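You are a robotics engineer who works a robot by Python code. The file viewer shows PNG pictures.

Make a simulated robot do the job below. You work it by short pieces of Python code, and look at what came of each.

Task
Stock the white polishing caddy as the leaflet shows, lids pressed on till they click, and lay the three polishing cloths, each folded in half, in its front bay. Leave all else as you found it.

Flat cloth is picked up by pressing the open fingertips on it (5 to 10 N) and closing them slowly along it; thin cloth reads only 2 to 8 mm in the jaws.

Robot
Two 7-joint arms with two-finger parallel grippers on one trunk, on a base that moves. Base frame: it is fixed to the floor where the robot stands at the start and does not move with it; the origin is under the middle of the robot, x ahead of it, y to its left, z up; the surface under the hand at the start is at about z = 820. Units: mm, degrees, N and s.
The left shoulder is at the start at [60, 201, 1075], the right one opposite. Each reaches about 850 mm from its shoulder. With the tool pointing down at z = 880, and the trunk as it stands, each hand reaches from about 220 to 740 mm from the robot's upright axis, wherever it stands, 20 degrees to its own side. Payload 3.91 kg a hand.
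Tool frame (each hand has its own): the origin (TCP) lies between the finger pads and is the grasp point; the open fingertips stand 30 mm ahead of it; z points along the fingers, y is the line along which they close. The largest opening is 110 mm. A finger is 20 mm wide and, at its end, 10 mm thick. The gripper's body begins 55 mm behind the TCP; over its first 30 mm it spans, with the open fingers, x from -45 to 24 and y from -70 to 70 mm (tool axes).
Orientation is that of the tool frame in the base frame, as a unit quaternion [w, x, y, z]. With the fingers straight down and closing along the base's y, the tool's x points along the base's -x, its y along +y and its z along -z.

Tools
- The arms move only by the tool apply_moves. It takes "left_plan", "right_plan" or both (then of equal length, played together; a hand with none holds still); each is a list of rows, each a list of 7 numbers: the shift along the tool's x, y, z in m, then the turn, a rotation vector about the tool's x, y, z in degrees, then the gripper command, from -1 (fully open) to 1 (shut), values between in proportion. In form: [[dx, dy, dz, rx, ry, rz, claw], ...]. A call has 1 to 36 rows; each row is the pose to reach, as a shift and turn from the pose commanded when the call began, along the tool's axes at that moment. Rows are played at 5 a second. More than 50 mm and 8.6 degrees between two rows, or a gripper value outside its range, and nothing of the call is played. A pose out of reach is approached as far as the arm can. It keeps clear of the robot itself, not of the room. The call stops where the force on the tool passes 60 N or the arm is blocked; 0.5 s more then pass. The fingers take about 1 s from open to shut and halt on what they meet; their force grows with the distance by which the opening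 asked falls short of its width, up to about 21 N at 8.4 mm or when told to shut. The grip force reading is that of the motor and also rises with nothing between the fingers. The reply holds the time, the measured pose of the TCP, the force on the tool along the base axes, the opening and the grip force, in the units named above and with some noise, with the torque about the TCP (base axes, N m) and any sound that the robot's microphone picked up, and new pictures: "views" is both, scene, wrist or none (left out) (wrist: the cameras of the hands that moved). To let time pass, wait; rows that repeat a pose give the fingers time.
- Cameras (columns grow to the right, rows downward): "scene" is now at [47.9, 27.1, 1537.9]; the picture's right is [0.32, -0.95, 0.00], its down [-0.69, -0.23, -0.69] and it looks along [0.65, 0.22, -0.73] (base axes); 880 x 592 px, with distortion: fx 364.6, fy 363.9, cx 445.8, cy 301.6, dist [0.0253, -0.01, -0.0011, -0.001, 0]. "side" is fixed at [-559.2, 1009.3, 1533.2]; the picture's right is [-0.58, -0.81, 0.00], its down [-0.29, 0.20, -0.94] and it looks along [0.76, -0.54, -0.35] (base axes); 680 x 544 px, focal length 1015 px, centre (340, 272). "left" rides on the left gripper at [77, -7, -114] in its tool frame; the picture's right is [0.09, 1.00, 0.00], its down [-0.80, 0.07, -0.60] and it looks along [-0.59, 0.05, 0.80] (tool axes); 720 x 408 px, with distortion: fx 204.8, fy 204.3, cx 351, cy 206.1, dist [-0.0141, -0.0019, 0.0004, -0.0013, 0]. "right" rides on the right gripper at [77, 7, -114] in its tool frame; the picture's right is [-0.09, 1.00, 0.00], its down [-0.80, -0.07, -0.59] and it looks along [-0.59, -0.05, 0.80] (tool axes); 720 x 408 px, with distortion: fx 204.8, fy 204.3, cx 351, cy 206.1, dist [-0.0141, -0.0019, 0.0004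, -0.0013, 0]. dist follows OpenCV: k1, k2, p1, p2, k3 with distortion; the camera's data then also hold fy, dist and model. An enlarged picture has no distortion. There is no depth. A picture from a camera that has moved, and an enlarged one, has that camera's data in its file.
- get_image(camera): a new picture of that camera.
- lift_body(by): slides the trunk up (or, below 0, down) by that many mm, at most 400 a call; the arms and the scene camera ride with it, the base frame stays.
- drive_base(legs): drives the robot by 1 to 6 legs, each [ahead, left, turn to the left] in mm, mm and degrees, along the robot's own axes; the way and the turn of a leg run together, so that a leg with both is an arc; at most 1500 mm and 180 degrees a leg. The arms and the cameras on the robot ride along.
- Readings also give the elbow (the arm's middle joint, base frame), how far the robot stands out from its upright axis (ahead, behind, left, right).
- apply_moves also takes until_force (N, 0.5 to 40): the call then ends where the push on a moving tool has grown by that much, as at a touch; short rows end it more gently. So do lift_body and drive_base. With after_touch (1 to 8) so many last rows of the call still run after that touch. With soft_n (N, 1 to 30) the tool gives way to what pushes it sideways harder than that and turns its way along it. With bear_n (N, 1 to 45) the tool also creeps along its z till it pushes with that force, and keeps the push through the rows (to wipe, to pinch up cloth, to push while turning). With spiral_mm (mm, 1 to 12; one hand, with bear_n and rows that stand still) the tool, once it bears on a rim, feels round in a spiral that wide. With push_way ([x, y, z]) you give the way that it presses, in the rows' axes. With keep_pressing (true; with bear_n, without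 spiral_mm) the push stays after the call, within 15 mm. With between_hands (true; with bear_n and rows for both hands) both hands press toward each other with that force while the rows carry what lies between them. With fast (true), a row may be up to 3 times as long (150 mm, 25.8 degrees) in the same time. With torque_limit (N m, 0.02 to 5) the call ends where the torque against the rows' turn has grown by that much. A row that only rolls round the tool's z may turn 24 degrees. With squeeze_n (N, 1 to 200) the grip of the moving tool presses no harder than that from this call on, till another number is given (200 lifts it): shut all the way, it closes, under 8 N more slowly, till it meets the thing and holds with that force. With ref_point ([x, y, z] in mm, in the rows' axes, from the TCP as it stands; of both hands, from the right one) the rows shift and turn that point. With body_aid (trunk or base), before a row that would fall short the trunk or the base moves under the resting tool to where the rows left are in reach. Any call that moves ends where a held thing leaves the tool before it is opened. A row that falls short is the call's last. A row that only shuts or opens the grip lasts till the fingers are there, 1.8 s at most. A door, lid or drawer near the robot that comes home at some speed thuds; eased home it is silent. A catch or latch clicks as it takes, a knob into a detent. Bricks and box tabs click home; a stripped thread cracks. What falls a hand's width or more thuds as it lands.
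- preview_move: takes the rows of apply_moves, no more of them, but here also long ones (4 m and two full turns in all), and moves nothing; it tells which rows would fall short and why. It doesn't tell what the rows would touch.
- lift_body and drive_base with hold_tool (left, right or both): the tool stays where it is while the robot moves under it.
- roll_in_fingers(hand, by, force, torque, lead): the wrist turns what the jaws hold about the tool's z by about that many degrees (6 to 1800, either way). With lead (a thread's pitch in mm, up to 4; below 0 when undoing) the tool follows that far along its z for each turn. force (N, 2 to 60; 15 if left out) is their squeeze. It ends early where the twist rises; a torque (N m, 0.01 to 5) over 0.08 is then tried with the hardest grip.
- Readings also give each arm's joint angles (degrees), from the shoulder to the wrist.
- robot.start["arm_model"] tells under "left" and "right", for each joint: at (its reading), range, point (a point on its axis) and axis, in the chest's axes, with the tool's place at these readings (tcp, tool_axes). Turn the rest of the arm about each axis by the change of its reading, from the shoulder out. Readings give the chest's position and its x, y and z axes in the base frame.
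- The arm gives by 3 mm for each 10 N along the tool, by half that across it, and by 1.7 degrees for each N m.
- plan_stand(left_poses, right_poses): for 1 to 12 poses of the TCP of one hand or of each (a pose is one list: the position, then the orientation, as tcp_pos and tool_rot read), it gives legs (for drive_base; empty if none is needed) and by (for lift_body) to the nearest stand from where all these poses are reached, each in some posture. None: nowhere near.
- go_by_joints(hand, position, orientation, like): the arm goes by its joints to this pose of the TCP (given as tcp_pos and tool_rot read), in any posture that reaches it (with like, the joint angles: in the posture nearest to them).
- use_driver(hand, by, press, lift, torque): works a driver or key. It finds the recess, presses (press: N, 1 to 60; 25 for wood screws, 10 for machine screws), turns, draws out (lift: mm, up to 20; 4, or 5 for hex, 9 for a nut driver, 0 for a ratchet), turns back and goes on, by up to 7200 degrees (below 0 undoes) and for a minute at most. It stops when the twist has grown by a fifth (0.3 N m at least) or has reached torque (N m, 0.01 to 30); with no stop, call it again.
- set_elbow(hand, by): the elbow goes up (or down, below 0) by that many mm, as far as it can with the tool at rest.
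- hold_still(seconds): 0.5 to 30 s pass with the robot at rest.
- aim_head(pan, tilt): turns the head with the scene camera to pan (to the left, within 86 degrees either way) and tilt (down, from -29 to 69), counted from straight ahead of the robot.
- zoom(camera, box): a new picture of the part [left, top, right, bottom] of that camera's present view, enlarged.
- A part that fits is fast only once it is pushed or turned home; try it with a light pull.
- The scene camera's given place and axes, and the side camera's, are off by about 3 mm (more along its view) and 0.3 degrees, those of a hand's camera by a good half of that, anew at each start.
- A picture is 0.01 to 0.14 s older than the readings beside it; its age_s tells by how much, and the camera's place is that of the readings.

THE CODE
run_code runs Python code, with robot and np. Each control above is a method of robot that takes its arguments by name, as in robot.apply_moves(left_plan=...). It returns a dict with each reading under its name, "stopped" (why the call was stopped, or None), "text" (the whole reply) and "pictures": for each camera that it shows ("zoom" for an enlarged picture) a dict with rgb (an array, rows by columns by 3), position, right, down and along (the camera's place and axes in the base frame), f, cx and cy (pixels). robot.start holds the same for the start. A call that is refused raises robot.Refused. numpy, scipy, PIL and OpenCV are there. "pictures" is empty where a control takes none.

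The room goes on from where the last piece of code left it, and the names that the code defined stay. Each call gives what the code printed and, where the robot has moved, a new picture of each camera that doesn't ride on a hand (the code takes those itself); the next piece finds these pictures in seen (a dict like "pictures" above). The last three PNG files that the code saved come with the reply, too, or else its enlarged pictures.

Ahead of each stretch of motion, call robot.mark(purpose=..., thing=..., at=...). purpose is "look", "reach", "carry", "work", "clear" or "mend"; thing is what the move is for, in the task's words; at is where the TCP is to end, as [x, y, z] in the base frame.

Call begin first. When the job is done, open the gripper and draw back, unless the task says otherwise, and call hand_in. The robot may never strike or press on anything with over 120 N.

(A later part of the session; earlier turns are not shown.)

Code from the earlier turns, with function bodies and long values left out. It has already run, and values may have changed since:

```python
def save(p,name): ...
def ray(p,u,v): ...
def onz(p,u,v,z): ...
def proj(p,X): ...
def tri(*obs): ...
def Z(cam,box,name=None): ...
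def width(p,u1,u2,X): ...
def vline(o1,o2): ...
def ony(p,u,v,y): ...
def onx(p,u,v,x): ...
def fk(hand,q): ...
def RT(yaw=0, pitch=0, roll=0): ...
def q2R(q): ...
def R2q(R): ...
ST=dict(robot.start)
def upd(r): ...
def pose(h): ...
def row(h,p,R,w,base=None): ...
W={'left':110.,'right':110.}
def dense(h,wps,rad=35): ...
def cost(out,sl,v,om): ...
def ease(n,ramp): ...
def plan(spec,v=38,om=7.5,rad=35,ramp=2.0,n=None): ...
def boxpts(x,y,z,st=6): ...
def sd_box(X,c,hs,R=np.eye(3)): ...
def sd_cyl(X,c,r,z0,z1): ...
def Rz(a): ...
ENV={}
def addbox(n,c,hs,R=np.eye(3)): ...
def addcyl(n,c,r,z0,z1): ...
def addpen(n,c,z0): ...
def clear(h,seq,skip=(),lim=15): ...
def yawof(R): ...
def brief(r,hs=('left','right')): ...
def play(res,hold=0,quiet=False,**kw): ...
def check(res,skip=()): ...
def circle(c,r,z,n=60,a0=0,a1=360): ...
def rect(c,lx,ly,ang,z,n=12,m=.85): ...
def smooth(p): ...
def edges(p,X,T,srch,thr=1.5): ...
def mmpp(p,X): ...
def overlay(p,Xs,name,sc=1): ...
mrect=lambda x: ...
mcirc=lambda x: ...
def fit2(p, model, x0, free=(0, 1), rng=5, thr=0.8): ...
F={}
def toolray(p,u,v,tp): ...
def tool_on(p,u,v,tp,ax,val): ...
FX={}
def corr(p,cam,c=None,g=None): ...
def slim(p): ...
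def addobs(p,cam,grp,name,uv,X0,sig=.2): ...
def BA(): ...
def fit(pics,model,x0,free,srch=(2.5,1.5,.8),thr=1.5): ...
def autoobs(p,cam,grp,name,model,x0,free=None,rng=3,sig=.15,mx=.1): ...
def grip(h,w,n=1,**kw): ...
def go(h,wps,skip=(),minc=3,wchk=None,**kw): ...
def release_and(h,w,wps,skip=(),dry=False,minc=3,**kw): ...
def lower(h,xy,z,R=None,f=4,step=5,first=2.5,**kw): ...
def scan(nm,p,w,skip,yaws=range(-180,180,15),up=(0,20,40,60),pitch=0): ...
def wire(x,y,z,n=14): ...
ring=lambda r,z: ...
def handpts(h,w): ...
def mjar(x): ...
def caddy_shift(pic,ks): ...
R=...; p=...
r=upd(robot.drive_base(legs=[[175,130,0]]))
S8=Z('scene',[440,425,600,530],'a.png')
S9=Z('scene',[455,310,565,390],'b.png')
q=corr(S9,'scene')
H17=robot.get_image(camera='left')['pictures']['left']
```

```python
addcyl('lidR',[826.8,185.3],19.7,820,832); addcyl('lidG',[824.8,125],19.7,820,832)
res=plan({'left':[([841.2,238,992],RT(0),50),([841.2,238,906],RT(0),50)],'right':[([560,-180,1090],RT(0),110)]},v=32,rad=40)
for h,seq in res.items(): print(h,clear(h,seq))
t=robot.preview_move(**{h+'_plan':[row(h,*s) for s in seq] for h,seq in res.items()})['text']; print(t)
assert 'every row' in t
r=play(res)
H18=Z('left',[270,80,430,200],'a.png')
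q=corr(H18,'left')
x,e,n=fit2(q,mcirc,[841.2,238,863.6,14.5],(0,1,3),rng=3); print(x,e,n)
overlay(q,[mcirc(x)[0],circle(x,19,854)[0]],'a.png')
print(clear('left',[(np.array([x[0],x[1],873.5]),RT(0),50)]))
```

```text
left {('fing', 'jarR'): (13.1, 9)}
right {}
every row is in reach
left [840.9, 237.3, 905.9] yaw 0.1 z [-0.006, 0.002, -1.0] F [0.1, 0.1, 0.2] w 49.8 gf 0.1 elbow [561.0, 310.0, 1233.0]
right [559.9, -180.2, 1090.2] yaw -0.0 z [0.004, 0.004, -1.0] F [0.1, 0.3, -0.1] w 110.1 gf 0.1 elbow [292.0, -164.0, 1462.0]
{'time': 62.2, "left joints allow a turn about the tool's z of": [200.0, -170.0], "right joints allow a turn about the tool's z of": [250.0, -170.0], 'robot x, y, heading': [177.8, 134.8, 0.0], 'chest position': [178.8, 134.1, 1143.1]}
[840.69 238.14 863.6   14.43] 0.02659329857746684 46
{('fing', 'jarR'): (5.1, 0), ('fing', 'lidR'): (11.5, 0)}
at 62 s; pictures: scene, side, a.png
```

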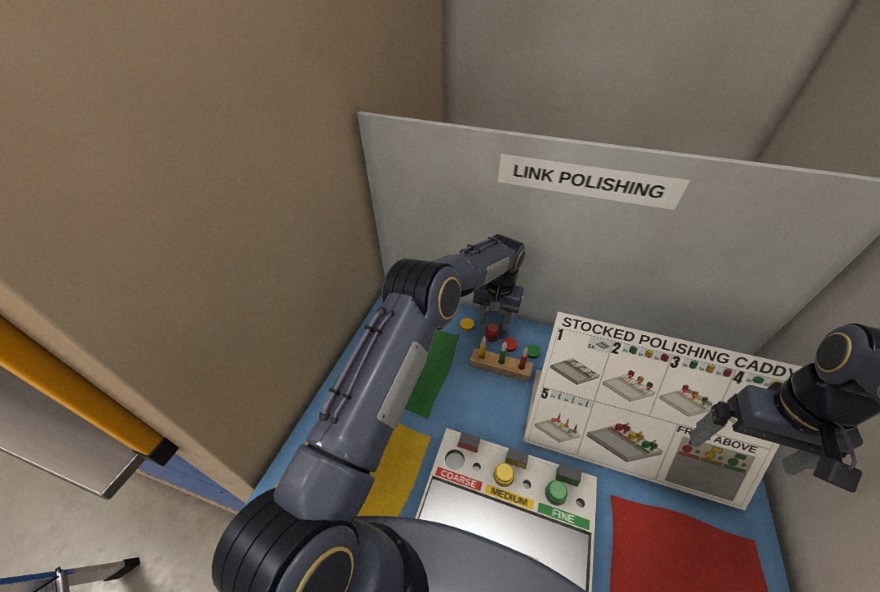

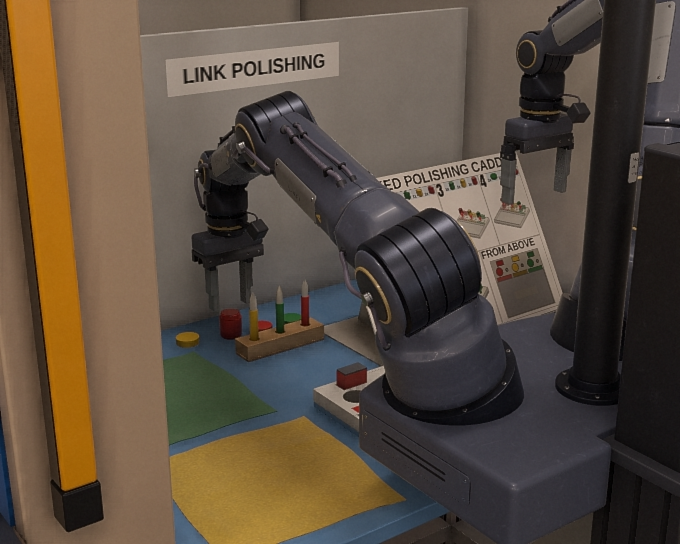

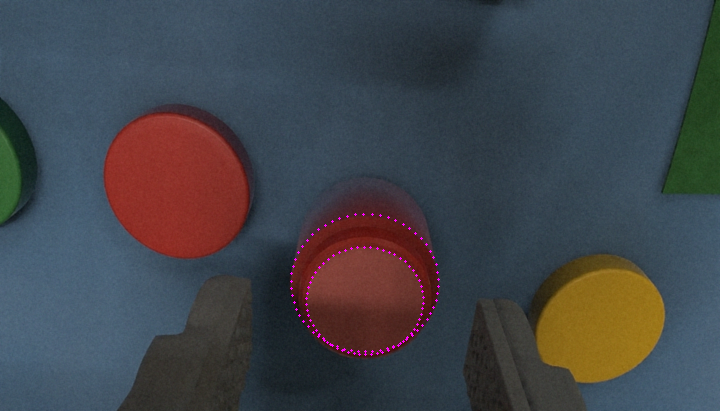

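```python
HELD={'left':None,'right':None}
def cylpts(r,z0,z1): return np.concatenate([ring(r,z) for z in np.linspace(z0,z1,6)]+[ring(r/2,z1)])
def clear(h,seq,skip=(),lim=15):
    best={}
    for i,(p,R,w) in enumerate(seq):
        parts=handpts(h,w)
        if HELD[h] is not None and 1<i<len(seq)-2: parts['held']=HELD[h]
        for part,X in parts.items():
            X=X@R.T+p
            for n,f in ENV.items():
                if n in skip: continue
                d=f(X).min()
                if d<lim and d<best.get((part,n),(99,))[0]: best[(part,n)]=(round(float(d),1),i)
    return best
def pv(h,wps,**kw):
    res=plan({h:wps},**kw); t=robot.preview_move(**{h+'_plan':[row(h,*s) for s in res[h]]})['text']; print(t); assert 'every row' in t
print('lidY',*fit2(q,mcirc,[857.8,311.2,831.7,19.3],(0,1,3),rng=3)); print('lidR',*fit2(q,mcirc,[826.8,185.3,831.7,19.3],(0,1,3),rng=3))
go('left',[([x[0],x[1],873.8],RT(0),50)],v=16)
r=grip('left',0)
H19=Z('left',[285,110,425,210]); p,R=pose('left')
x,e,n=fit2(corr(H19,'left'),mcirc,x,(0,1),rng=2); off=R.T@(x[:3]-p); print(x,e,n,off)
assert 35<r['left_width']<39.5
del ENV['jarR']; HELD['left']=cylpts(19,10,54)
tg=FX['hjR'][:2]-(RT(0)@off)[:2]; print(tg)
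wps=[([p[0],p[1],1005],R,0),([700,235,1005],R,0),([tg[0],tg[1],960],RT(0),0),([tg[0],tg[1],909],RT(0),0)]
pv('left',wps,v=38,rad=35)
robot.mark(purpose="carry",thing="red jar",at=[tg[0],tg[1],884])
go('left',wps,v=38,rad=35,wchk=38)
H20=Z('left',[285,105,425,205],'b.png')
p,R=pose('left')
d=caddy_shift(H20,('hpR',))
x,e,n=fit2(corr(H20,'left'),mcirc,list(p+R@off)+[14.47],(0,1),rng=2); print('jar',x,e,n)
err=FX['hjR'][:2]+d-x[:2]; print('err',err)
assert np.abs(err).max()<2.5 and e<.1
r=lower('left',p[:2]+err,882,RT(0))
Z('left',[285,105,425,205],'c.png');
```

```text
lidY [857.73 311.63 831.7   19.21] 0.05690490446873621 55
lidR [827.47 186.19 831.7   19.22] 0.0701015585033547 60
5 rows {('fing', 'jarR'): (5.1, 4), ('fing', 'lidR'): (11.8, 4)}
left [840.6, 238.3, 873.4] yaw 0.1 z [0.004, -0.002, -1.0] F [-0.3, 0.2, 0.0] w 49.8 gf 0.1 elbow [565.0, 310.0, 1215.0]
{'time': 63.6, "left joints allow a turn about the tool's z of": [200.0, -170.0], 'robot x, y, heading': [177.8, 134.8, 0.1], 'chest position': [178.8, 134.2, 1143.1]}
left [841.7, 238.5, 873.8] yaw 0.1 z [0.002, 0.0, -1.0] F [-0.2, 0.4, 0.0] w 36.8 gf 20.9 elbow [566.0, 310.0, 1214.0]
{'time': 65.3, "left joints allow a turn about the tool's z of": [190.0, -170.0], 'robot x, y, heading': [177.8, 134.8, 0.1], 'chest position': [178.9, 134.1, 1143.1]}
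[841.88 238.35 863.6   14.43] 0.04344319190749267 45 [-0.16 -0.16 10.2 ]
[490.9  230.28]
every row is in reach
16 rows {}
left [490.3, 231.4, 907.3] yaw -0.0 z [0.006, 0.0, -1.0] F [-0.2, 0.4, -0.3] w 36.8 gf 21.3 elbow [432.0, 289.0, 1415.0]
{'time': 69.4, "left joints allow a turn about the tool's z of": [260.0, -220.0], 'robot x, y, heading': [177.7, 134.8, 0.0], 'chest position': [177.9, 134.1, 1143.1]}
hpR [0.32 0.19] 0.04 60; jar [490.69 231.31 897.1   14.47] 0.03947602891126057 45
err [ 0.7 -1. ]
STOPPED: stopped in row 6 (left hand): the force on the tool changed by as much as was asked; the commanded pose now lies on the row's line, as far along as the tool got
left [491.0, 230.6, 883.9] yaw -0.5 z [-0.004, -0.002, -1.0] F [-0.2, 0.3, -0.4] w 36.8 gf 20.7 elbow [452.0, 274.0, 1396.0]
{'time': 71.5, "left joints allow a turn about the tool's z of": [260.0, -220.0], 'robot x, y, heading': [177.8, 134.8, 0.0], 'chest position': [177.9, 134.0, 1143.1], 'stopped in row 6 (left hand)': "the force on the tool changed by as much as was asked; the commanded pose now lies on the row's line, as far along as the tool got"}
at 71 s; pictures: scene, side, b.png, c.png
```

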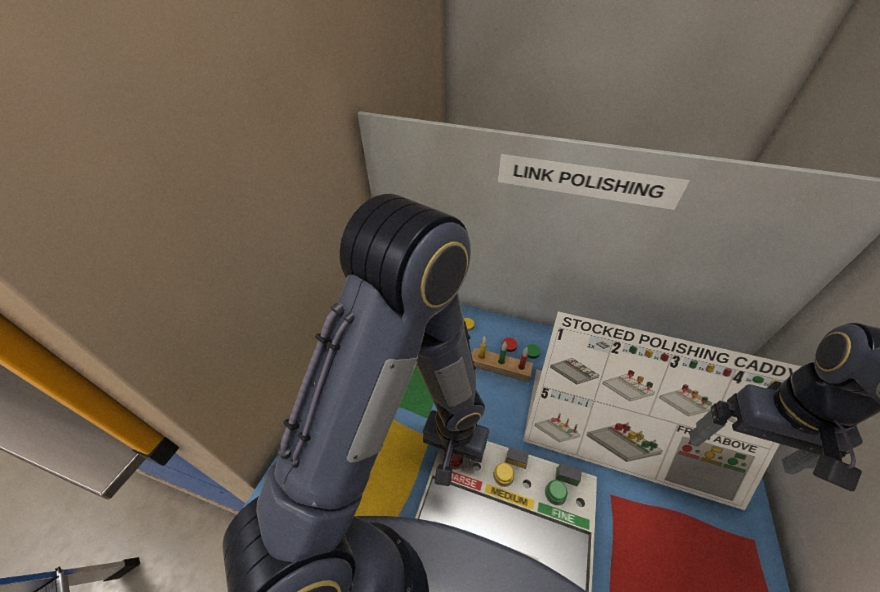

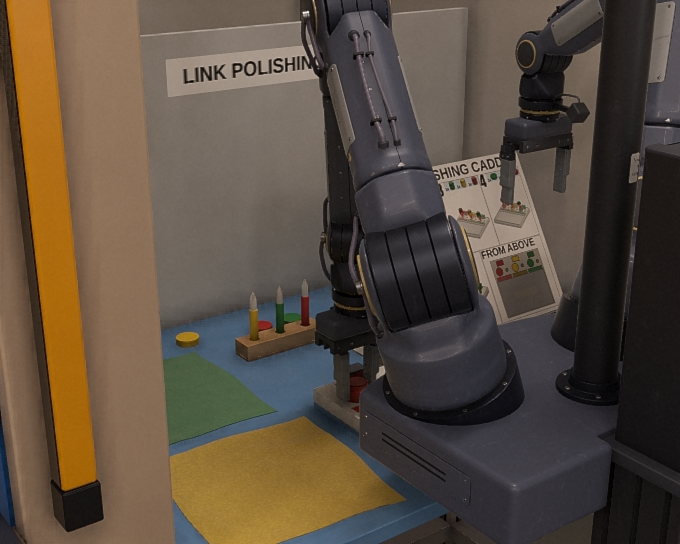

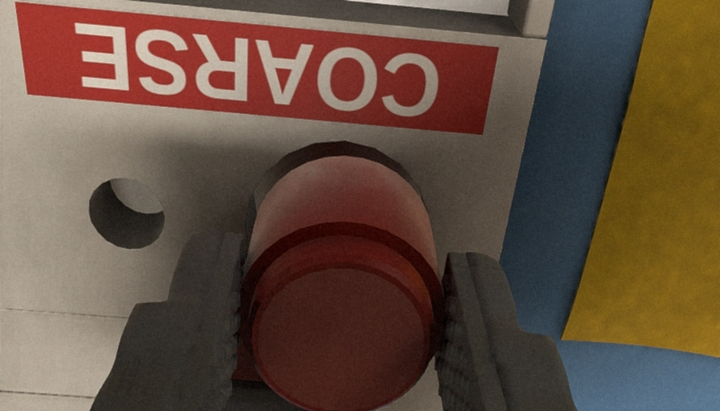

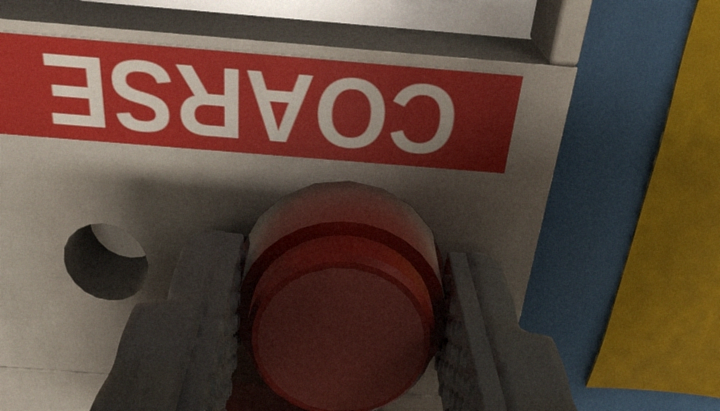

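```python
addcyl('jarR',FX['hjR'],19,830,874); HELD['left']=None
p,R=pose('left')
robot.mark(purpose="reach",thing="yellow lid",at=[857.7,311.6,852.5])
wps=[([p[0],p[1],940],R,50),([720,300,985],RT(0),52),([857.7,311.6,965],RT(0),52),([857.7,311.6,878],RT(0),52)]
r=release_and('left',50,wps,v=38,rad=[22,60,45])
H21=Z('left',[285,90,425,190],'a.png')
q=corr(H21,'left')
x,e,n=fit2(q,mcirc,[857.7,311.6,831.7,19.25],(0,1,3),rng=3); print(x,e,n)
overlay(q,[mcirc(x)[0],circle(x,19.6,820)[0]],'b.png')
print(clear('left',[(np.array([x[0],x[1],852.5]),RT(0),52)]))
```

```text
17 {('fing', 'cadback'): (4.3, 0), ('fing', 'jarR'): (5.6, 0)}
left [857.7, 313.3, 879.0] yaw 0.3 z [0.004, 0.004, -1.0] F [0.0, 0.2, 0.1] w 52.8 gf 0.1 elbow [568.0, 347.0, 1205.0]
{'time': 76.3, "left joints allow a turn about the tool's z of": [190.0, -170.0], 'robot x, y, heading': [177.8, 134.8, 0.0], 'chest position': [178.8, 134.4, 1143.1]}
[857.65 311.65 831.7   19.36] 0.03512018347490684 60
{('fing', 'table'): (3.0, 0), ('fing', 'lidY'): (5.9, 0)}
at 76 s; pictures: scene, side, a.png, b.png
```

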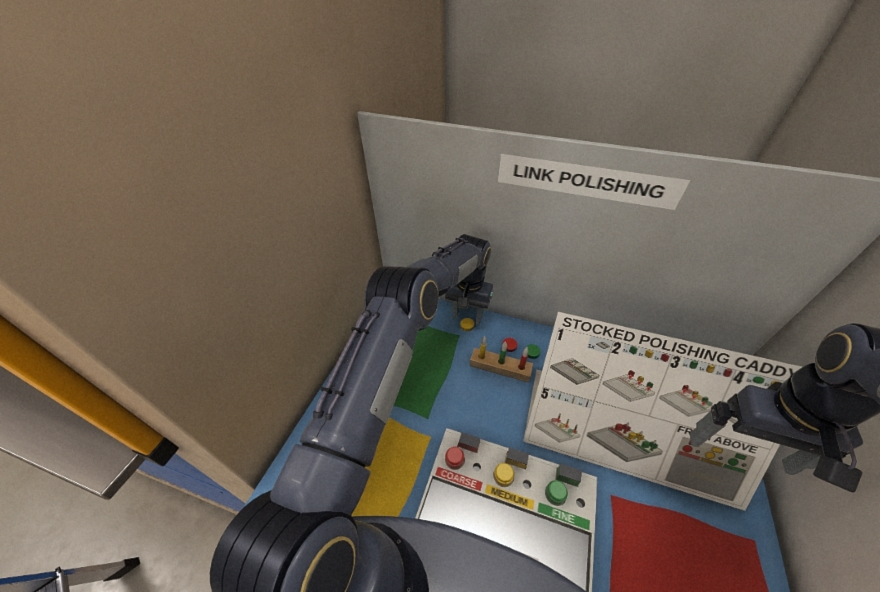

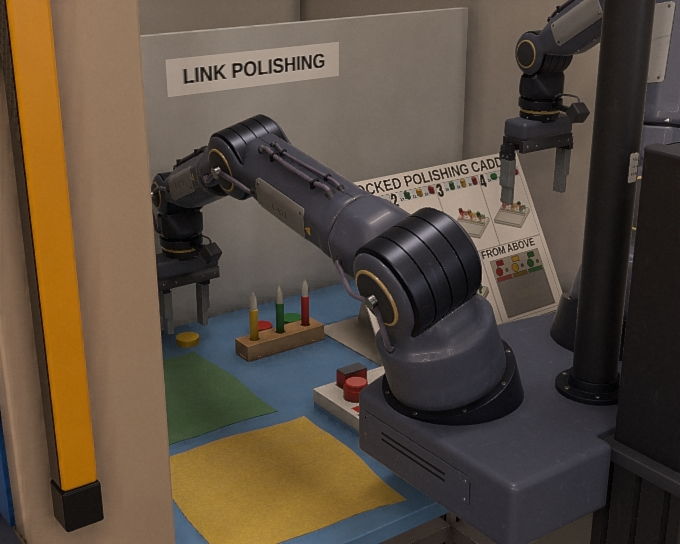

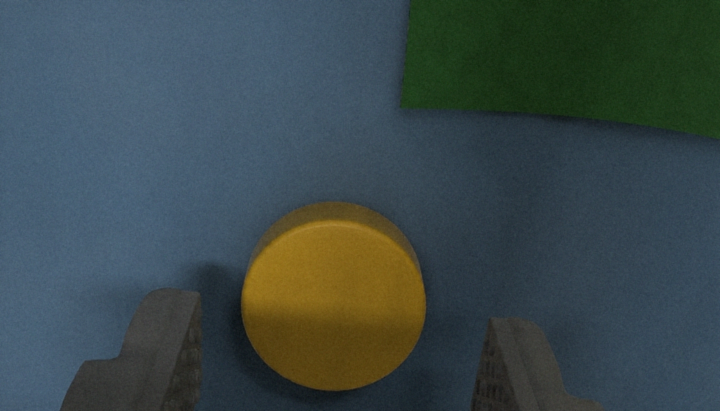

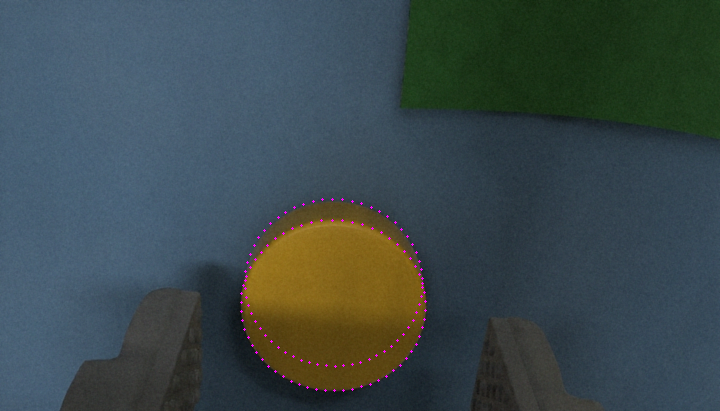

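```python
S10=Z('scene',[440,425,600,530])
qs=corr(S10,'scene'); ds=[]
for k in ('hpR','hpY','hpG'):
    m,x0=F[k]; xx,e,n=fit2(qs,m,x0,(0,1,3),rng=2); ds.append(xx[:2]-x0[:2])
d=np.mean(ds,0); JT={}
for c in 'RYG':
    xx,e,n=fit2(qs,mcirc,list(FX['hj'+c][:2])+[873.6,14.45],(0,1),rng=2.5); JT[c]=xx[:2]-d; print(c,JT[c],JT[c]-FX['hj'+c][:2],round(e,2),n)
go('left',[([x[0],x[1],852.0],RT(0),52)],v=12,skip=('table',))
r=grip('left',0)
H22=Z('left',[285,110,425,210],'a.png'); p,R=pose('left')
x,e,n=fit2(corr(H22,'left'),mcirc,x,(0,1),rng=2); off=R.T@(x[:3]-p); print(x,e,n,off)
assert 36<r['left_width']<41
del ENV['lidY']; HELD['left']=cylpts(19.7,20,32)
tg=JT['Y']-(RT(0)@off)[:2]; print(tg)
wps=[([p[0],p[1],975],R,0),([700,285,985],R,0),([tg[0],tg[1],955],RT(0),0),([tg[0],tg[1],914],RT(0),0)]
pv('left',wps,v=38,rad=[45,60,30])
robot.mark(purpose="carry",thing="yellow lid",at=[tg[0],tg[1],897])
go('left',wps,v=38,rad=[45,60,30],wchk=39,skip=('table',))
H23=Z('left',[285,105,425,205],'b.png')
S11=Z('scene',[460,440,560,510],'c.png')
```

```text
R [491.18 230.73] [0.12 0.61] 0.01 53
Y [491.54 130.58] [0.02 0.45] 0.04 39
G [492.45  30.46] [0.48 0.35] 0.0 60
5 rows {('fing', 'lidY'): (5.4, 2)}
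left [857.5, 311.0, 852.0] yaw -0.1 z [-0.004, -0.006, -1.0] F [-0.3, 0.2, 0.0] w 52.8 gf 0.0 elbow [571.0, 345.0, 1183.0]
{'time': 78.2, "left joints allow a turn about the tool's z of": [180.0, -170.0], 'robot x, y, heading': [177.8, 134.8, 0.1], 'chest position': [178.9, 134.3, 1143.1]}
left [857.6, 311.7, 851.5] yaw -0.1 z [-0.006, -0.006, -1.0] F [0.0, 0.2, 0.2] w 37.9 gf 20.8 elbow [572.0, 345.0, 1182.0]
{'time': 79.2, "left joints allow a turn about the tool's z of": [180.0, -170.0], 'robot x, y, heading': [177.8, 134.8, 0.0], 'chest position': [178.9, 134.4, 1143.1]}
[857.96 311.54 831.7   19.36] 0.0835370588618416 59 [-0.48 -0.04 19.8 ]
[491.06 130.62]
every row is in reach
17 rows {('fing', 'jarY'): (10.0, 16)}
left [490.3, 129.7, 911.9] yaw -0.0 z [0.002, 0.0, -1.0] F [-0.3, 0.2, 0.0] w 37.9 gf 21.5 elbow [421.0, 230.0, 1406.0]
{'time': 83.2, "left joints allow a turn about the tool's z of": [270.0, -190.0], 'robot x, y, heading': [177.8, 134.8, 0.1], 'chest position': [177.9, 133.8, 1143.3]}
at 83 s; pictures: scene, side, a.png, b.png, c.png
```

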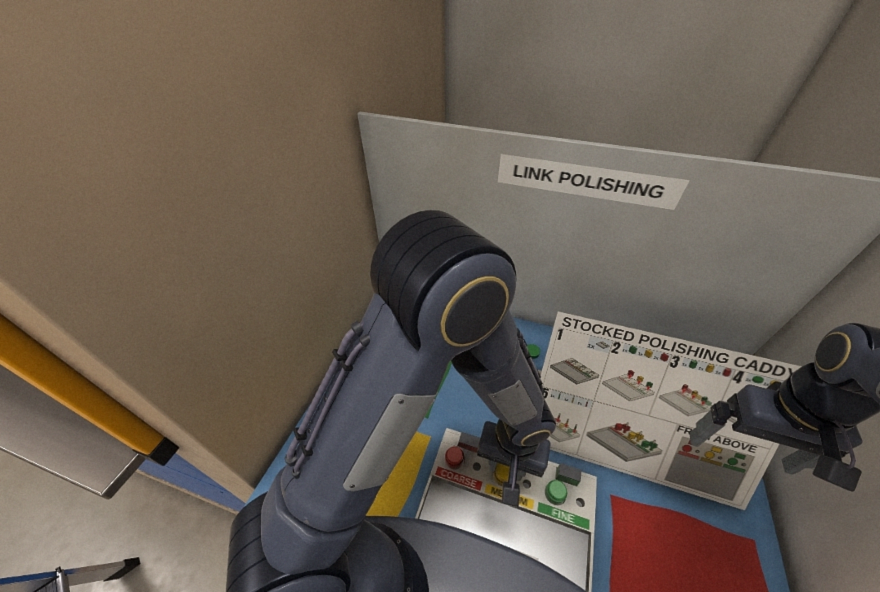

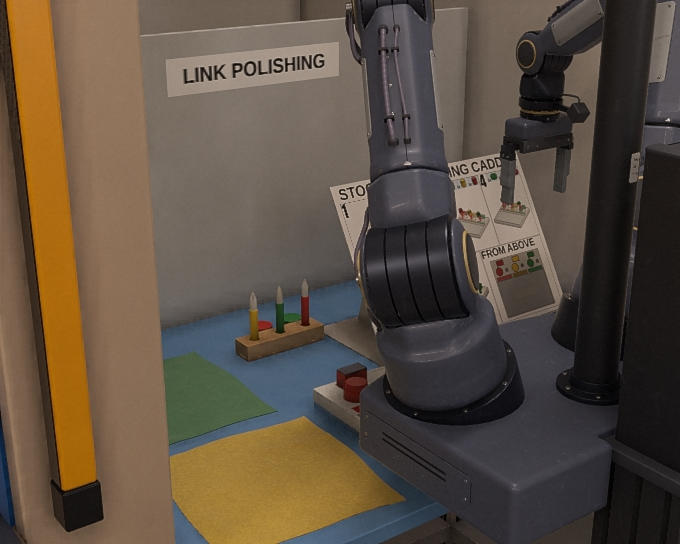

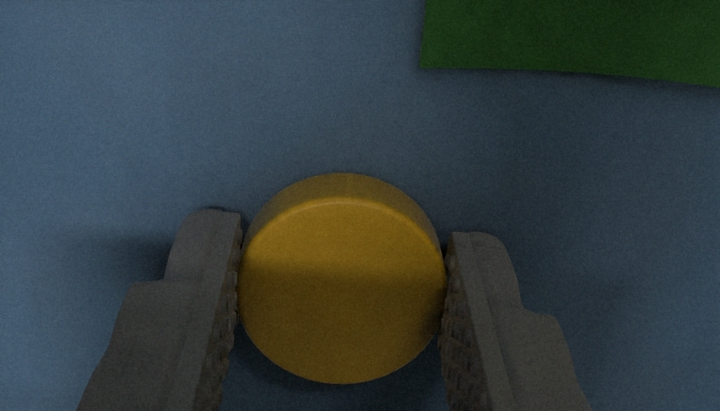

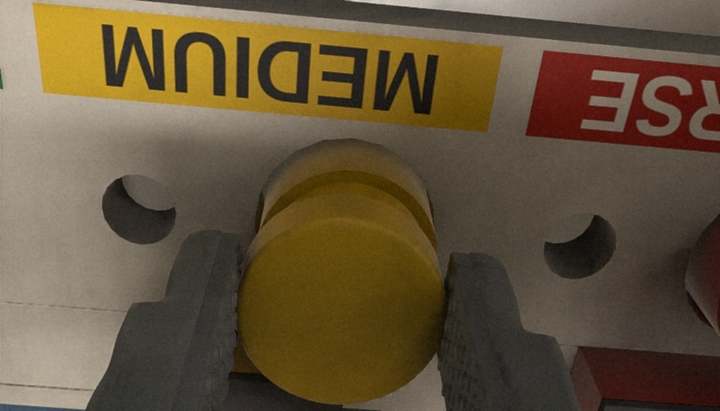

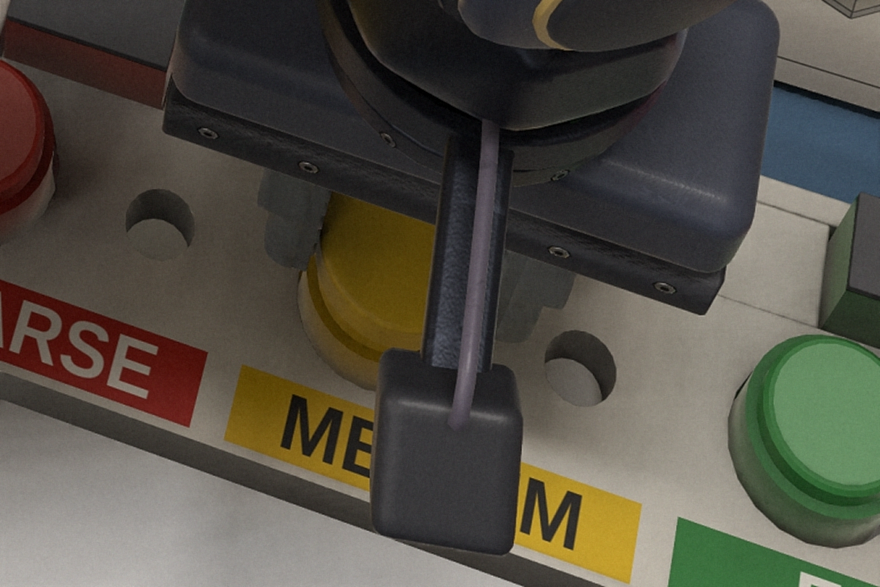

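```python
p,R=pose('left')
d=caddy_shift(H23,('hpR','hpY'))
x,e,n=fit2(corr(H23,'left'),mcirc,list(p+R@off)+[19.36],(0,1),rng=2); print('lid',x,e,n,R.T@(x[:3]-p))
err=JT['Y']+d-x[:2]; print('err',err)
assert np.abs(err).max()<2.5 and e<.15
r=lower('left',p[:2]+err,893,RT(0),f=5,step=3,first=2)
print(r['text'])
Z('left',[285,105,425,205],'c.png');
```

```text
hpR [0.26 0.04] 0.04 59; hpY [0.19 0.13] 0.05 60; lid [490.69 129.39 892.1   19.36] 0.10524037098801599 57 [-0.35 -0.31 19.8 ]
err [1.07 1.27]
STOPPED: stopped in row 7 (left hand): the force on the tool changed by as much as was asked; the commanded pose now lies on the row's line, as far along as the tool got
left [491.0, 130.8, 898.1] yaw -0.0 z [0.002, 0.002, -1.0] F [-0.2, 0.3, 0.2] w 37.9 gf 20.7 elbow [429.0, 222.0, 1396.0]
{'time': 85.2, "left joints allow a turn about the tool's z of": [270.0, -190.0], 'robot x, y, heading': [177.8, 134.8, 0.0], 'chest position': [177.9, 133.8, 1143.3], 'stopped in row 7 (left hand)': "the force on the tool changed by as much as was asked; the commanded pose now lies on the row's line, as far along as the tool got"}
time: 85.2
left_tcp_pos: [491.0, 130.8, 898.1]
left_tool_rot: [0.001, 0.0, 1.0, 0.001]
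left_wrist_force: [-0.2, 0.3, 0.2]
left_ft_torque: [-0.02, -0.05, 0.0]
left_width: 37.9
left_finger_force: 20.7
left_joint angles: [-45.3, 54.1, -11.5, 119.6, -19.5, 20.2, 56.5]
left_elbow: [429.0, 222.0, 1396.0]
right_tcp_pos: [559.9, -180.6, 1090.1]
right_tool_rot: [0.002, -0.001, 1.0, 0.003]
right_wrist_force: [-0.1, 0.1, 0.1]
right_ft_torque: [-0.02, -0.01, 0.01]
right_width: 110.1
right_finger_force: 0.1
right_joint angles: [-17.9, 10.3, -30.9, 110.1, -16.7, 57.6, -3.9]
right_elbow: [294.0, -163.0, 1462.0]
left joints allow a turn about the tool's z of: [270.0, -190.0]
trunk travel left (down, up): [-588.0, 2.0]
robot x, y, heading: [177.8, 134.8, 0.0]
stands out: [430.0, 290.0, 300.0, 390.0]
chest position: [177.9, 133.8, 1143.3]
chest axes: [[1.0, 0.0009, -0.0015], [-0.0009, 1.0, 0.0009], [0.0015, -0.0009, 1.0]]
head pan, tilt: [18.8, 46.5]
stopped in row 7 (left hand): the force on the tool changed by as much as was asked; the commanded pose now lies on the row's line, as far along as the tool got
at 85 s; pictures: scene, side, c.png
```

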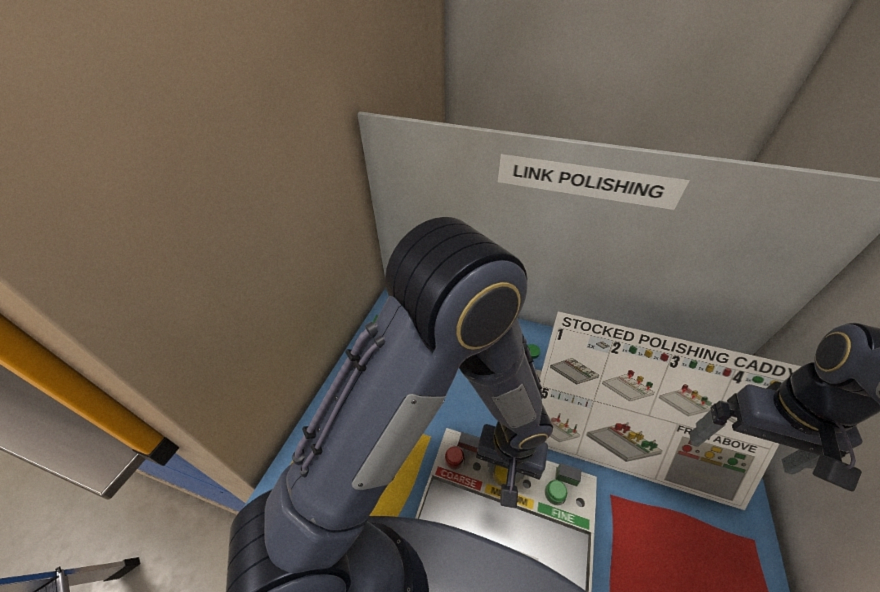

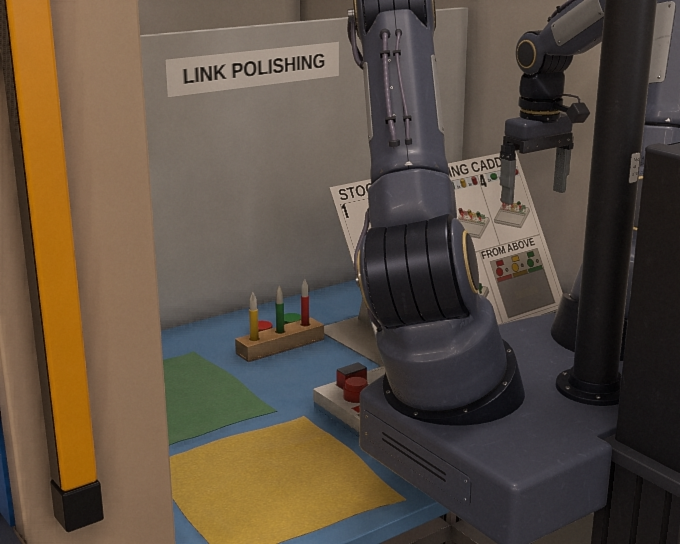

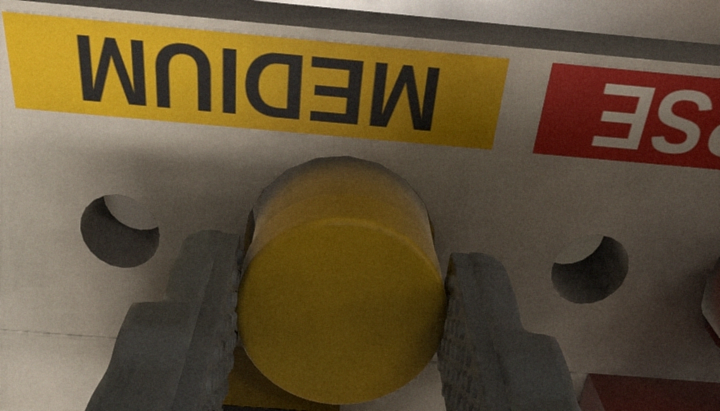

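```python
def extra(r):
    print([l for l in r['text'].split('\n') if any(w in l.lower() for w in('sound','click','hear','thud','micro','slid','left the','mean'))])
def press(h,depth,f,step=1.5):
    p,R=pose(h); n=int(np.ceil(depth/step))
    seq=[(p+[0,0,-depth*(i+1)/n],R,W[h]) for i in range(n)]
    r=play({h:seq},until_force=f); extra(r); return r
robot.mark(purpose="work",thing="yellow lid",at=[491,130.8,896])
r=press('left',12,26)
H24=Z('left',[285,105,425,205],'c.png')
p,R=pose('left')
x,e,n=fit2(corr(H24,'left'),mcirc,list(p+R@off)+[19.36],(0,1),rng=2); print('lid',x,e,n,R.T@(x[:3]-p))
```

```text
left [491.6, 130.8, 893.8] yaw 0.1 z [0.006, -0.002, -1.0] F [-1.2, 1.5, 21.6] w 38.2 gf 20.5 elbow [431.0, 218.0, 1393.0]
{'time': 87.1, "left joints allow a turn about the tool's z of": [270.0, -190.0], 'robot x, y, heading': [177.8, 134.8, 0.0], 'chest position': [177.0, 133.9, 1143.4], 'heard': 'snap'}
['heard: snap']
lid [494.52 130.76 874.01  19.36] 0.15178986220295465 49 [-2.8  -0.01 19.81]
at 87 s; pictures: scene, side, c.png
```

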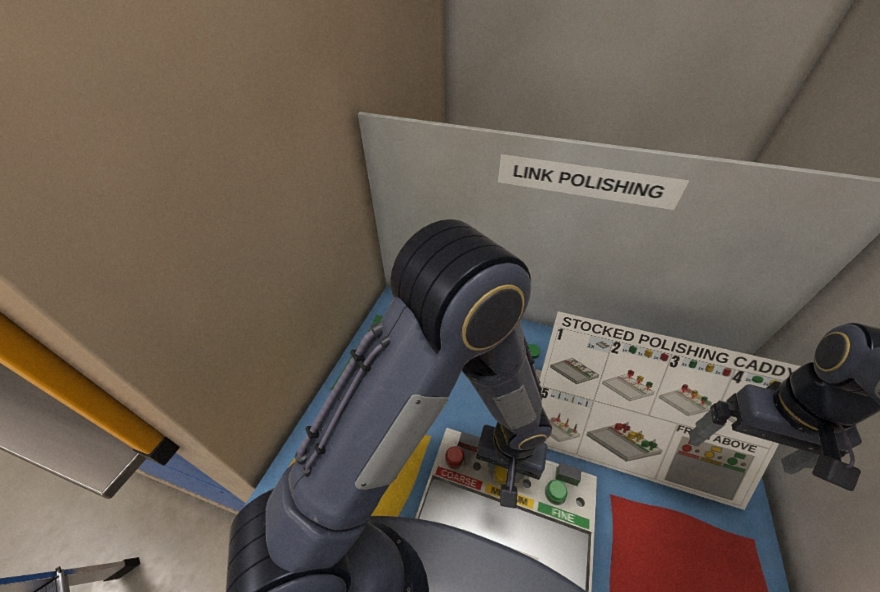

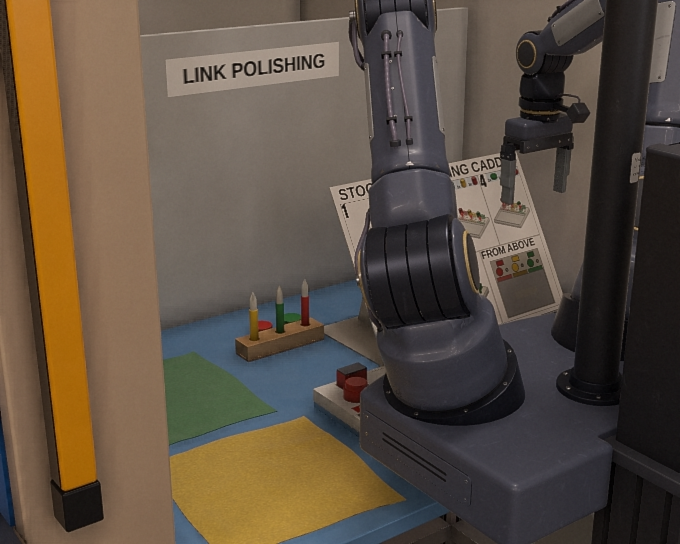

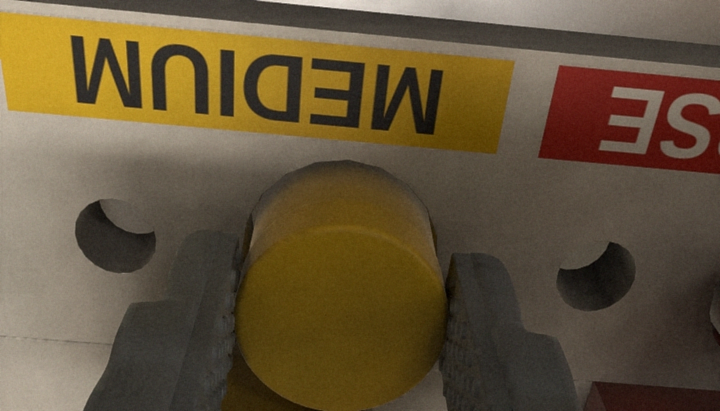

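```python
def shiftz(h,dzs,w=None,**kw):
    p,R=pose(h); seq=[(p+[0,0,dz],R,W[h] if w is None else w) for dz in dzs]
    r=play({h:seq},**kw); extra(r); return r
r=shiftz('left',[4,9,13.5])
H25=Z('left',[285,105,425,205],'c.png')
R2=robot.get_image(camera='right')['pictures']['right']; save(R2,'a.png')
uv=proj(R2,[[491.5,130.5,868]])[0]; print(uv)
Z('right',[int(uv[0]-50),int(uv[1]-30),int(uv[0]+50),int(uv[1]+30)],'b.png');
```

```text
left [491.7, 131.6, 898.8] yaw -0.0 z [0.002, 0.0, -1.0] F [-0.3, -0.4, -0.7] w 37.9 gf 20.7 elbow [429.0, 223.0, 1397.0]
{'time': 88.7, "left joints allow a turn about the tool's z of": [270.0, -190.0], 'robot x, y, heading': [177.8, 134.8, 0.0], 'chest position': [177.9, 133.7, 1143.3]}
[]
[578.72  43.54]
at 89 s; pictures: scene, side, c.png, a.png, b.png
```

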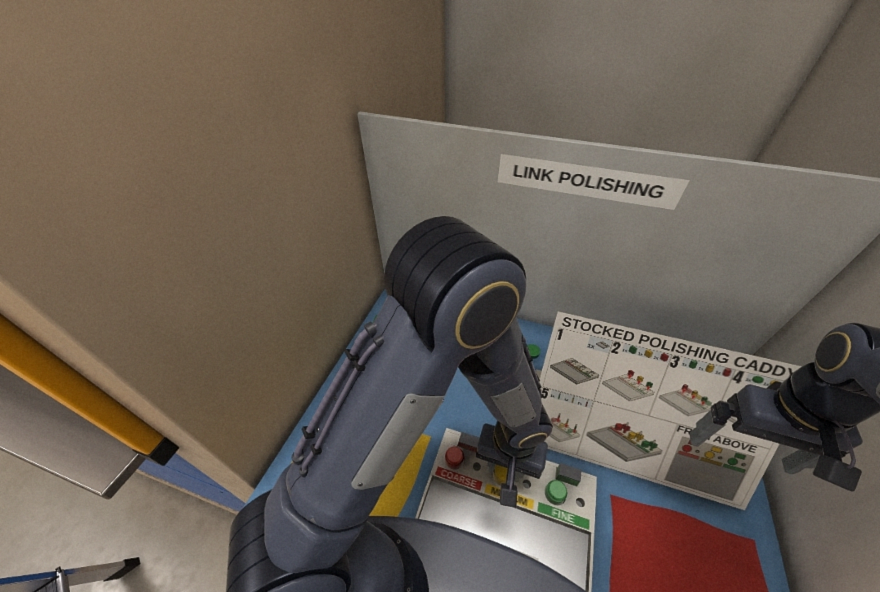

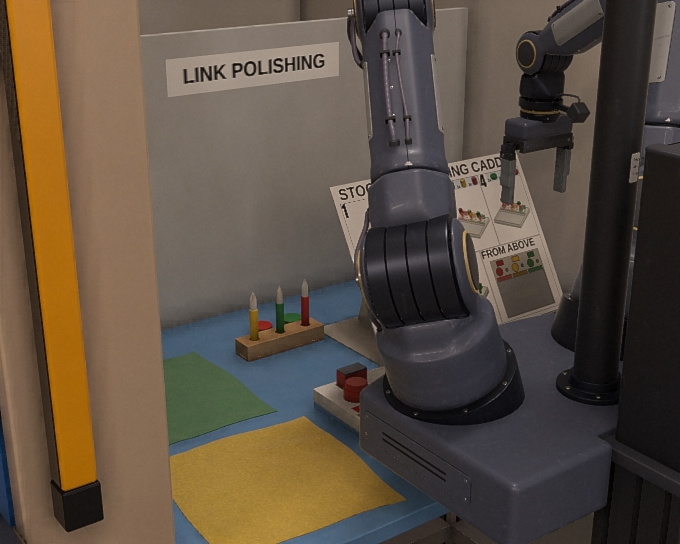

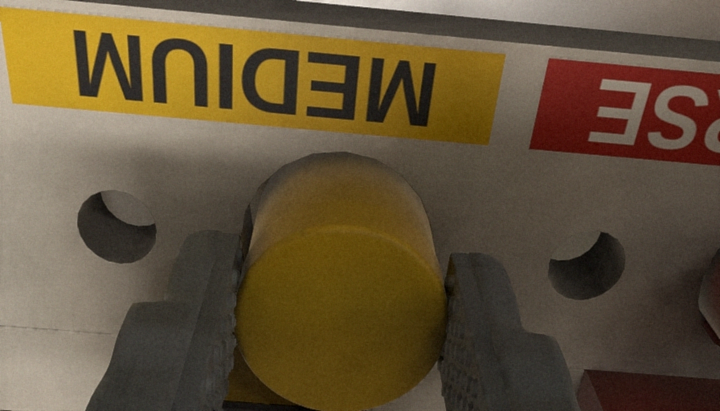

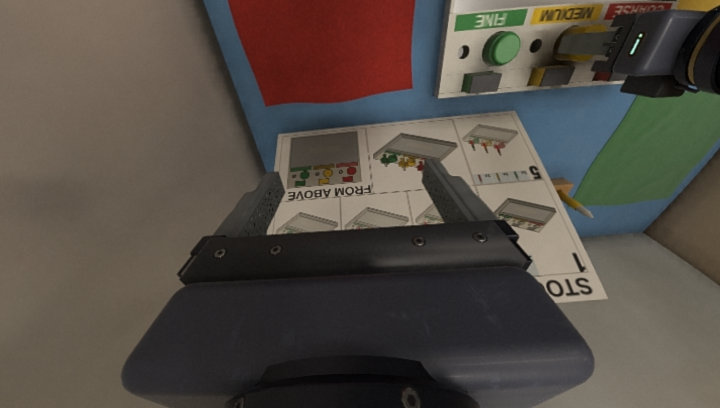

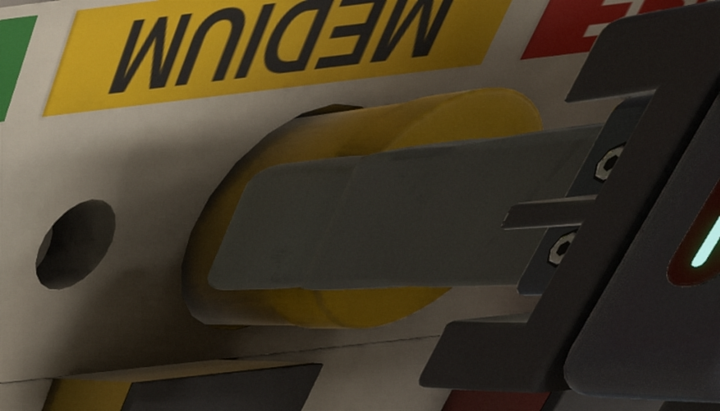

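```python
p,R=pose('left')
r=lower('left',[491.4,130.7],892.5,f=3,step=2.5,first=2)
addcyl('jarY',FX['hjY'],19.7,830,877)
def armpts(h,p,R,sw=0):
    c=np.array(ST['chest position']); S=c+[58.5,200.5 if h=='left' else -202.3,.3]
    Wp=p-205*R[:,2]; d=Wp-S; D=min(np.linalg.norm(d),649); u=d/np.linalg.norm(d)
    a=(338**2-312**2+D*D)/(2*D); rr=np.sqrt(338**2-a*a)
    up=np.array([0,0,1.])-u*u[2]; up/=np.linalg.norm(up); side=np.cross(up,u)*(1 if h=='left' else -1)
    E=S+a*u+rr*(np.cos(np.radians(sw))*up+np.sin(np.radians(sw))*side)
    t=np.linspace(0,1,25)[:,None]
    return np.r_[Wp+(E-Wp)*t,E+(S-E)*t],np.r_[np.linspace(44,56,25),np.full(25,66)],E
def armclear(h,seq,sw=0):
    best=(999,)
    for i,(p,R,w) in enumerate(seq):
        X,rad,E=armpts(h,p,R,sw)
        for n in ('leaflet','wallL','wallR','board'):
            d=(ENV[n](X)-rad).min()
            if d<best[0]: best=(round(float(d),1),n,i)
    return best
def lidpose(c,yaw,pitch,ztip):
    R=RT(yaw,pitch); z=R[:,2]; T=np.array([c[0],c[1],827.5])+z*(827.5-ztip)/-z[2]
    return T-30*z,R
for yaw,pitch in ((-40,0),(-45,6),(-90,9),(-102,0),(-102,9),(-102,14),(-110,9)):
    pp,RR=lidpose([824.8,125],yaw,pitch,821.5+10*np.sin(np.radians(pitch)))
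    seq=[(pp+[0,0,dz],RR,52) for dz in (0,15,30,60)]
    print(yaw,pitch,pp,clear('left',seq,('table','lidG'),lim=22),armclear('left',seq))
```

```text
STOPPED: stopped in row 3 (left hand): the force on the tool changed by as much as was asked; the commanded pose now lies on the row's line, as far along as the tool got
left [490.9, 130.0, 894.3] yaw -0.0 z [0.002, 0.0, -1.0] F [-0.2, 0.5, -0.7] w 37.9 gf 21.2 elbow [430.0, 218.0, 1394.0]
{'time': 90.0, "left joints allow a turn about the tool's z of": [270.0, -190.0], 'robot x, y, heading': [177.8, 134.8, 0.0], 'chest position': [177.9, 133.7, 1143.3], 'stopped in row 3 (left hand)': "the force on the tool changed by as much as was asked; the commanded pose now lies on the row's line, as far along as the tool got"}
-40 0 [824.8 125.  851.5] {('fing', 'lidR'): (9.8, 0)} (0.3, 'leaflet', 0)
-45 6 [822.95 126.85 852.38] {('fing', 'rack'): (17.5, 0), ('fing', 'lidR'): (12.1, 0), ('cam', 'penG'): (16.1, 0)} (10.4, 'leaflet', 0)
-90 9 [824.8  128.99 852.69] {('fing', 'rack'): (10.8, 0), ('body', 'penR'): (6.4, 0)} (30.9, 'leaflet', 0)
-102 0 [824.8 125.  851.5] {('fing', 'rack'): (9.3, 0), ('body', 'penR'): (8.9, 0)} (0.3, 'leaflet', 0)
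-102 9 [825.63 128.9  852.69] {('fing', 'rack'): (11.0, 0), ('body', 'penG'): (21.7, 0), ('body', 'penR'): (8.7, 0)} (31.8, 'leaflet', 0)
-102 14 [826.12 131.23 853.03] {('fing', 'rack'): (12.1, 0), ('body', 'penG'): (18.9, 0), ('body', 'penR'): (8.6, 0)} (49.2, 'leaflet', 0)
-110 9 [826.16 128.75 852.69] {('fing', 'rack'): (11.4, 0), ('body', 'penR'): (8.5, 0)} (31.7, 'leaflet', 0)
at 90 s; pictures: scene, side
```

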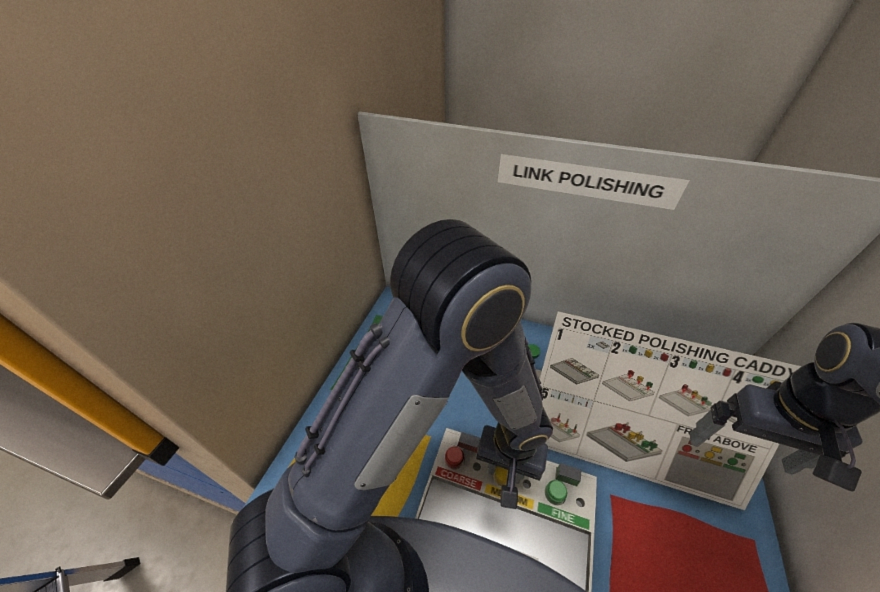

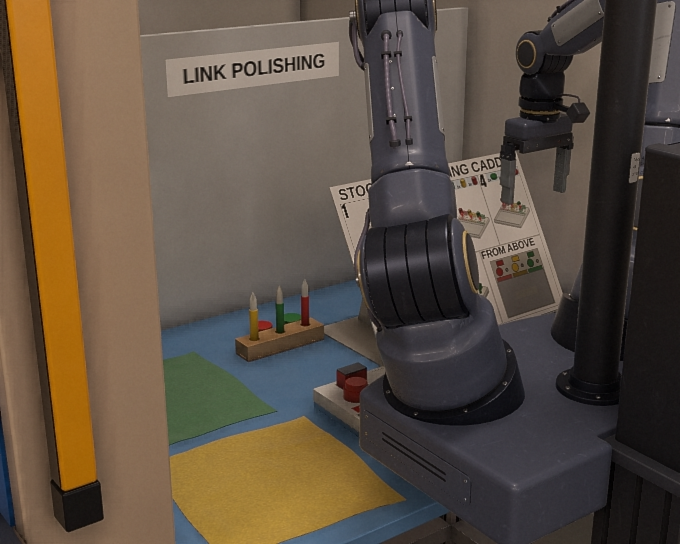

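```python
HELD['left']=None
p,R=pose('left'); pp,RR=lidpose([826.6,124.7],-100,9,823.1); print(pp)
wps=[([p[0],p[1],945],R,52),([690,245,995],RT(-55,4),52),([815,205,995],RT(-90,8),52),([pp[0],pp[1],975],RR,52),([pp[0],pp[1],pp[2]+32],RR,52)]
res=release_and('left',52,wps,v=38,rad=[22,70,50,30],dry=True); print(armclear('left',res['left']))
assert armclear('left',res['left'])[0]>15
robot.mark(purpose="reach",thing="green lid",at=list(pp))
r=release_and('left',52,wps,v=38,rad=[22,70,50,30])
H26=Z('left',[285,90,425,190],'a.png')
q=corr(H26,'left')
x,e,n=fit2(q,mcirc,[824.8,125,831.7,19.3],(0,1),rng=3); print(x,e,n)
overlay(q,[mcirc(x)[0]],'a.png')
Z('side',[225,190,375,350],'b.png'); S12=Z('scene',[440,425,600,530],'c.png')
```

```text
[827.29 128.64 852.73]
21 {('fing', 'cadback'): (14.8, 0), ('fing', 'jarY'): (6.2, 0)}
every row is in reach
(38.9, 'leaflet', 20)
21 {('fing', 'cadback'): (14.8, 0), ('fing', 'jarY'): (6.2, 0)}
left [827.8, 129.2, 884.1] yaw -100.0 z [-0.032, -0.151, -0.988] F [-0.2, 0.6, -0.7] w 51.8 gf 0.1 elbow [569.0, 298.0, 1187.0]
{'time': 95.2, "left joints allow a turn about the tool's z of": [100.0, -260.0], 'robot x, y, heading': [177.8, 134.8, 0.0], 'chest position': [178.8, 133.9, 1143.3]}
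[826.23 125.75 831.7   19.3 ] 0.06753396570858428 55
at 95 s; pictures: scene, side, a.png, b.png, c.png
```

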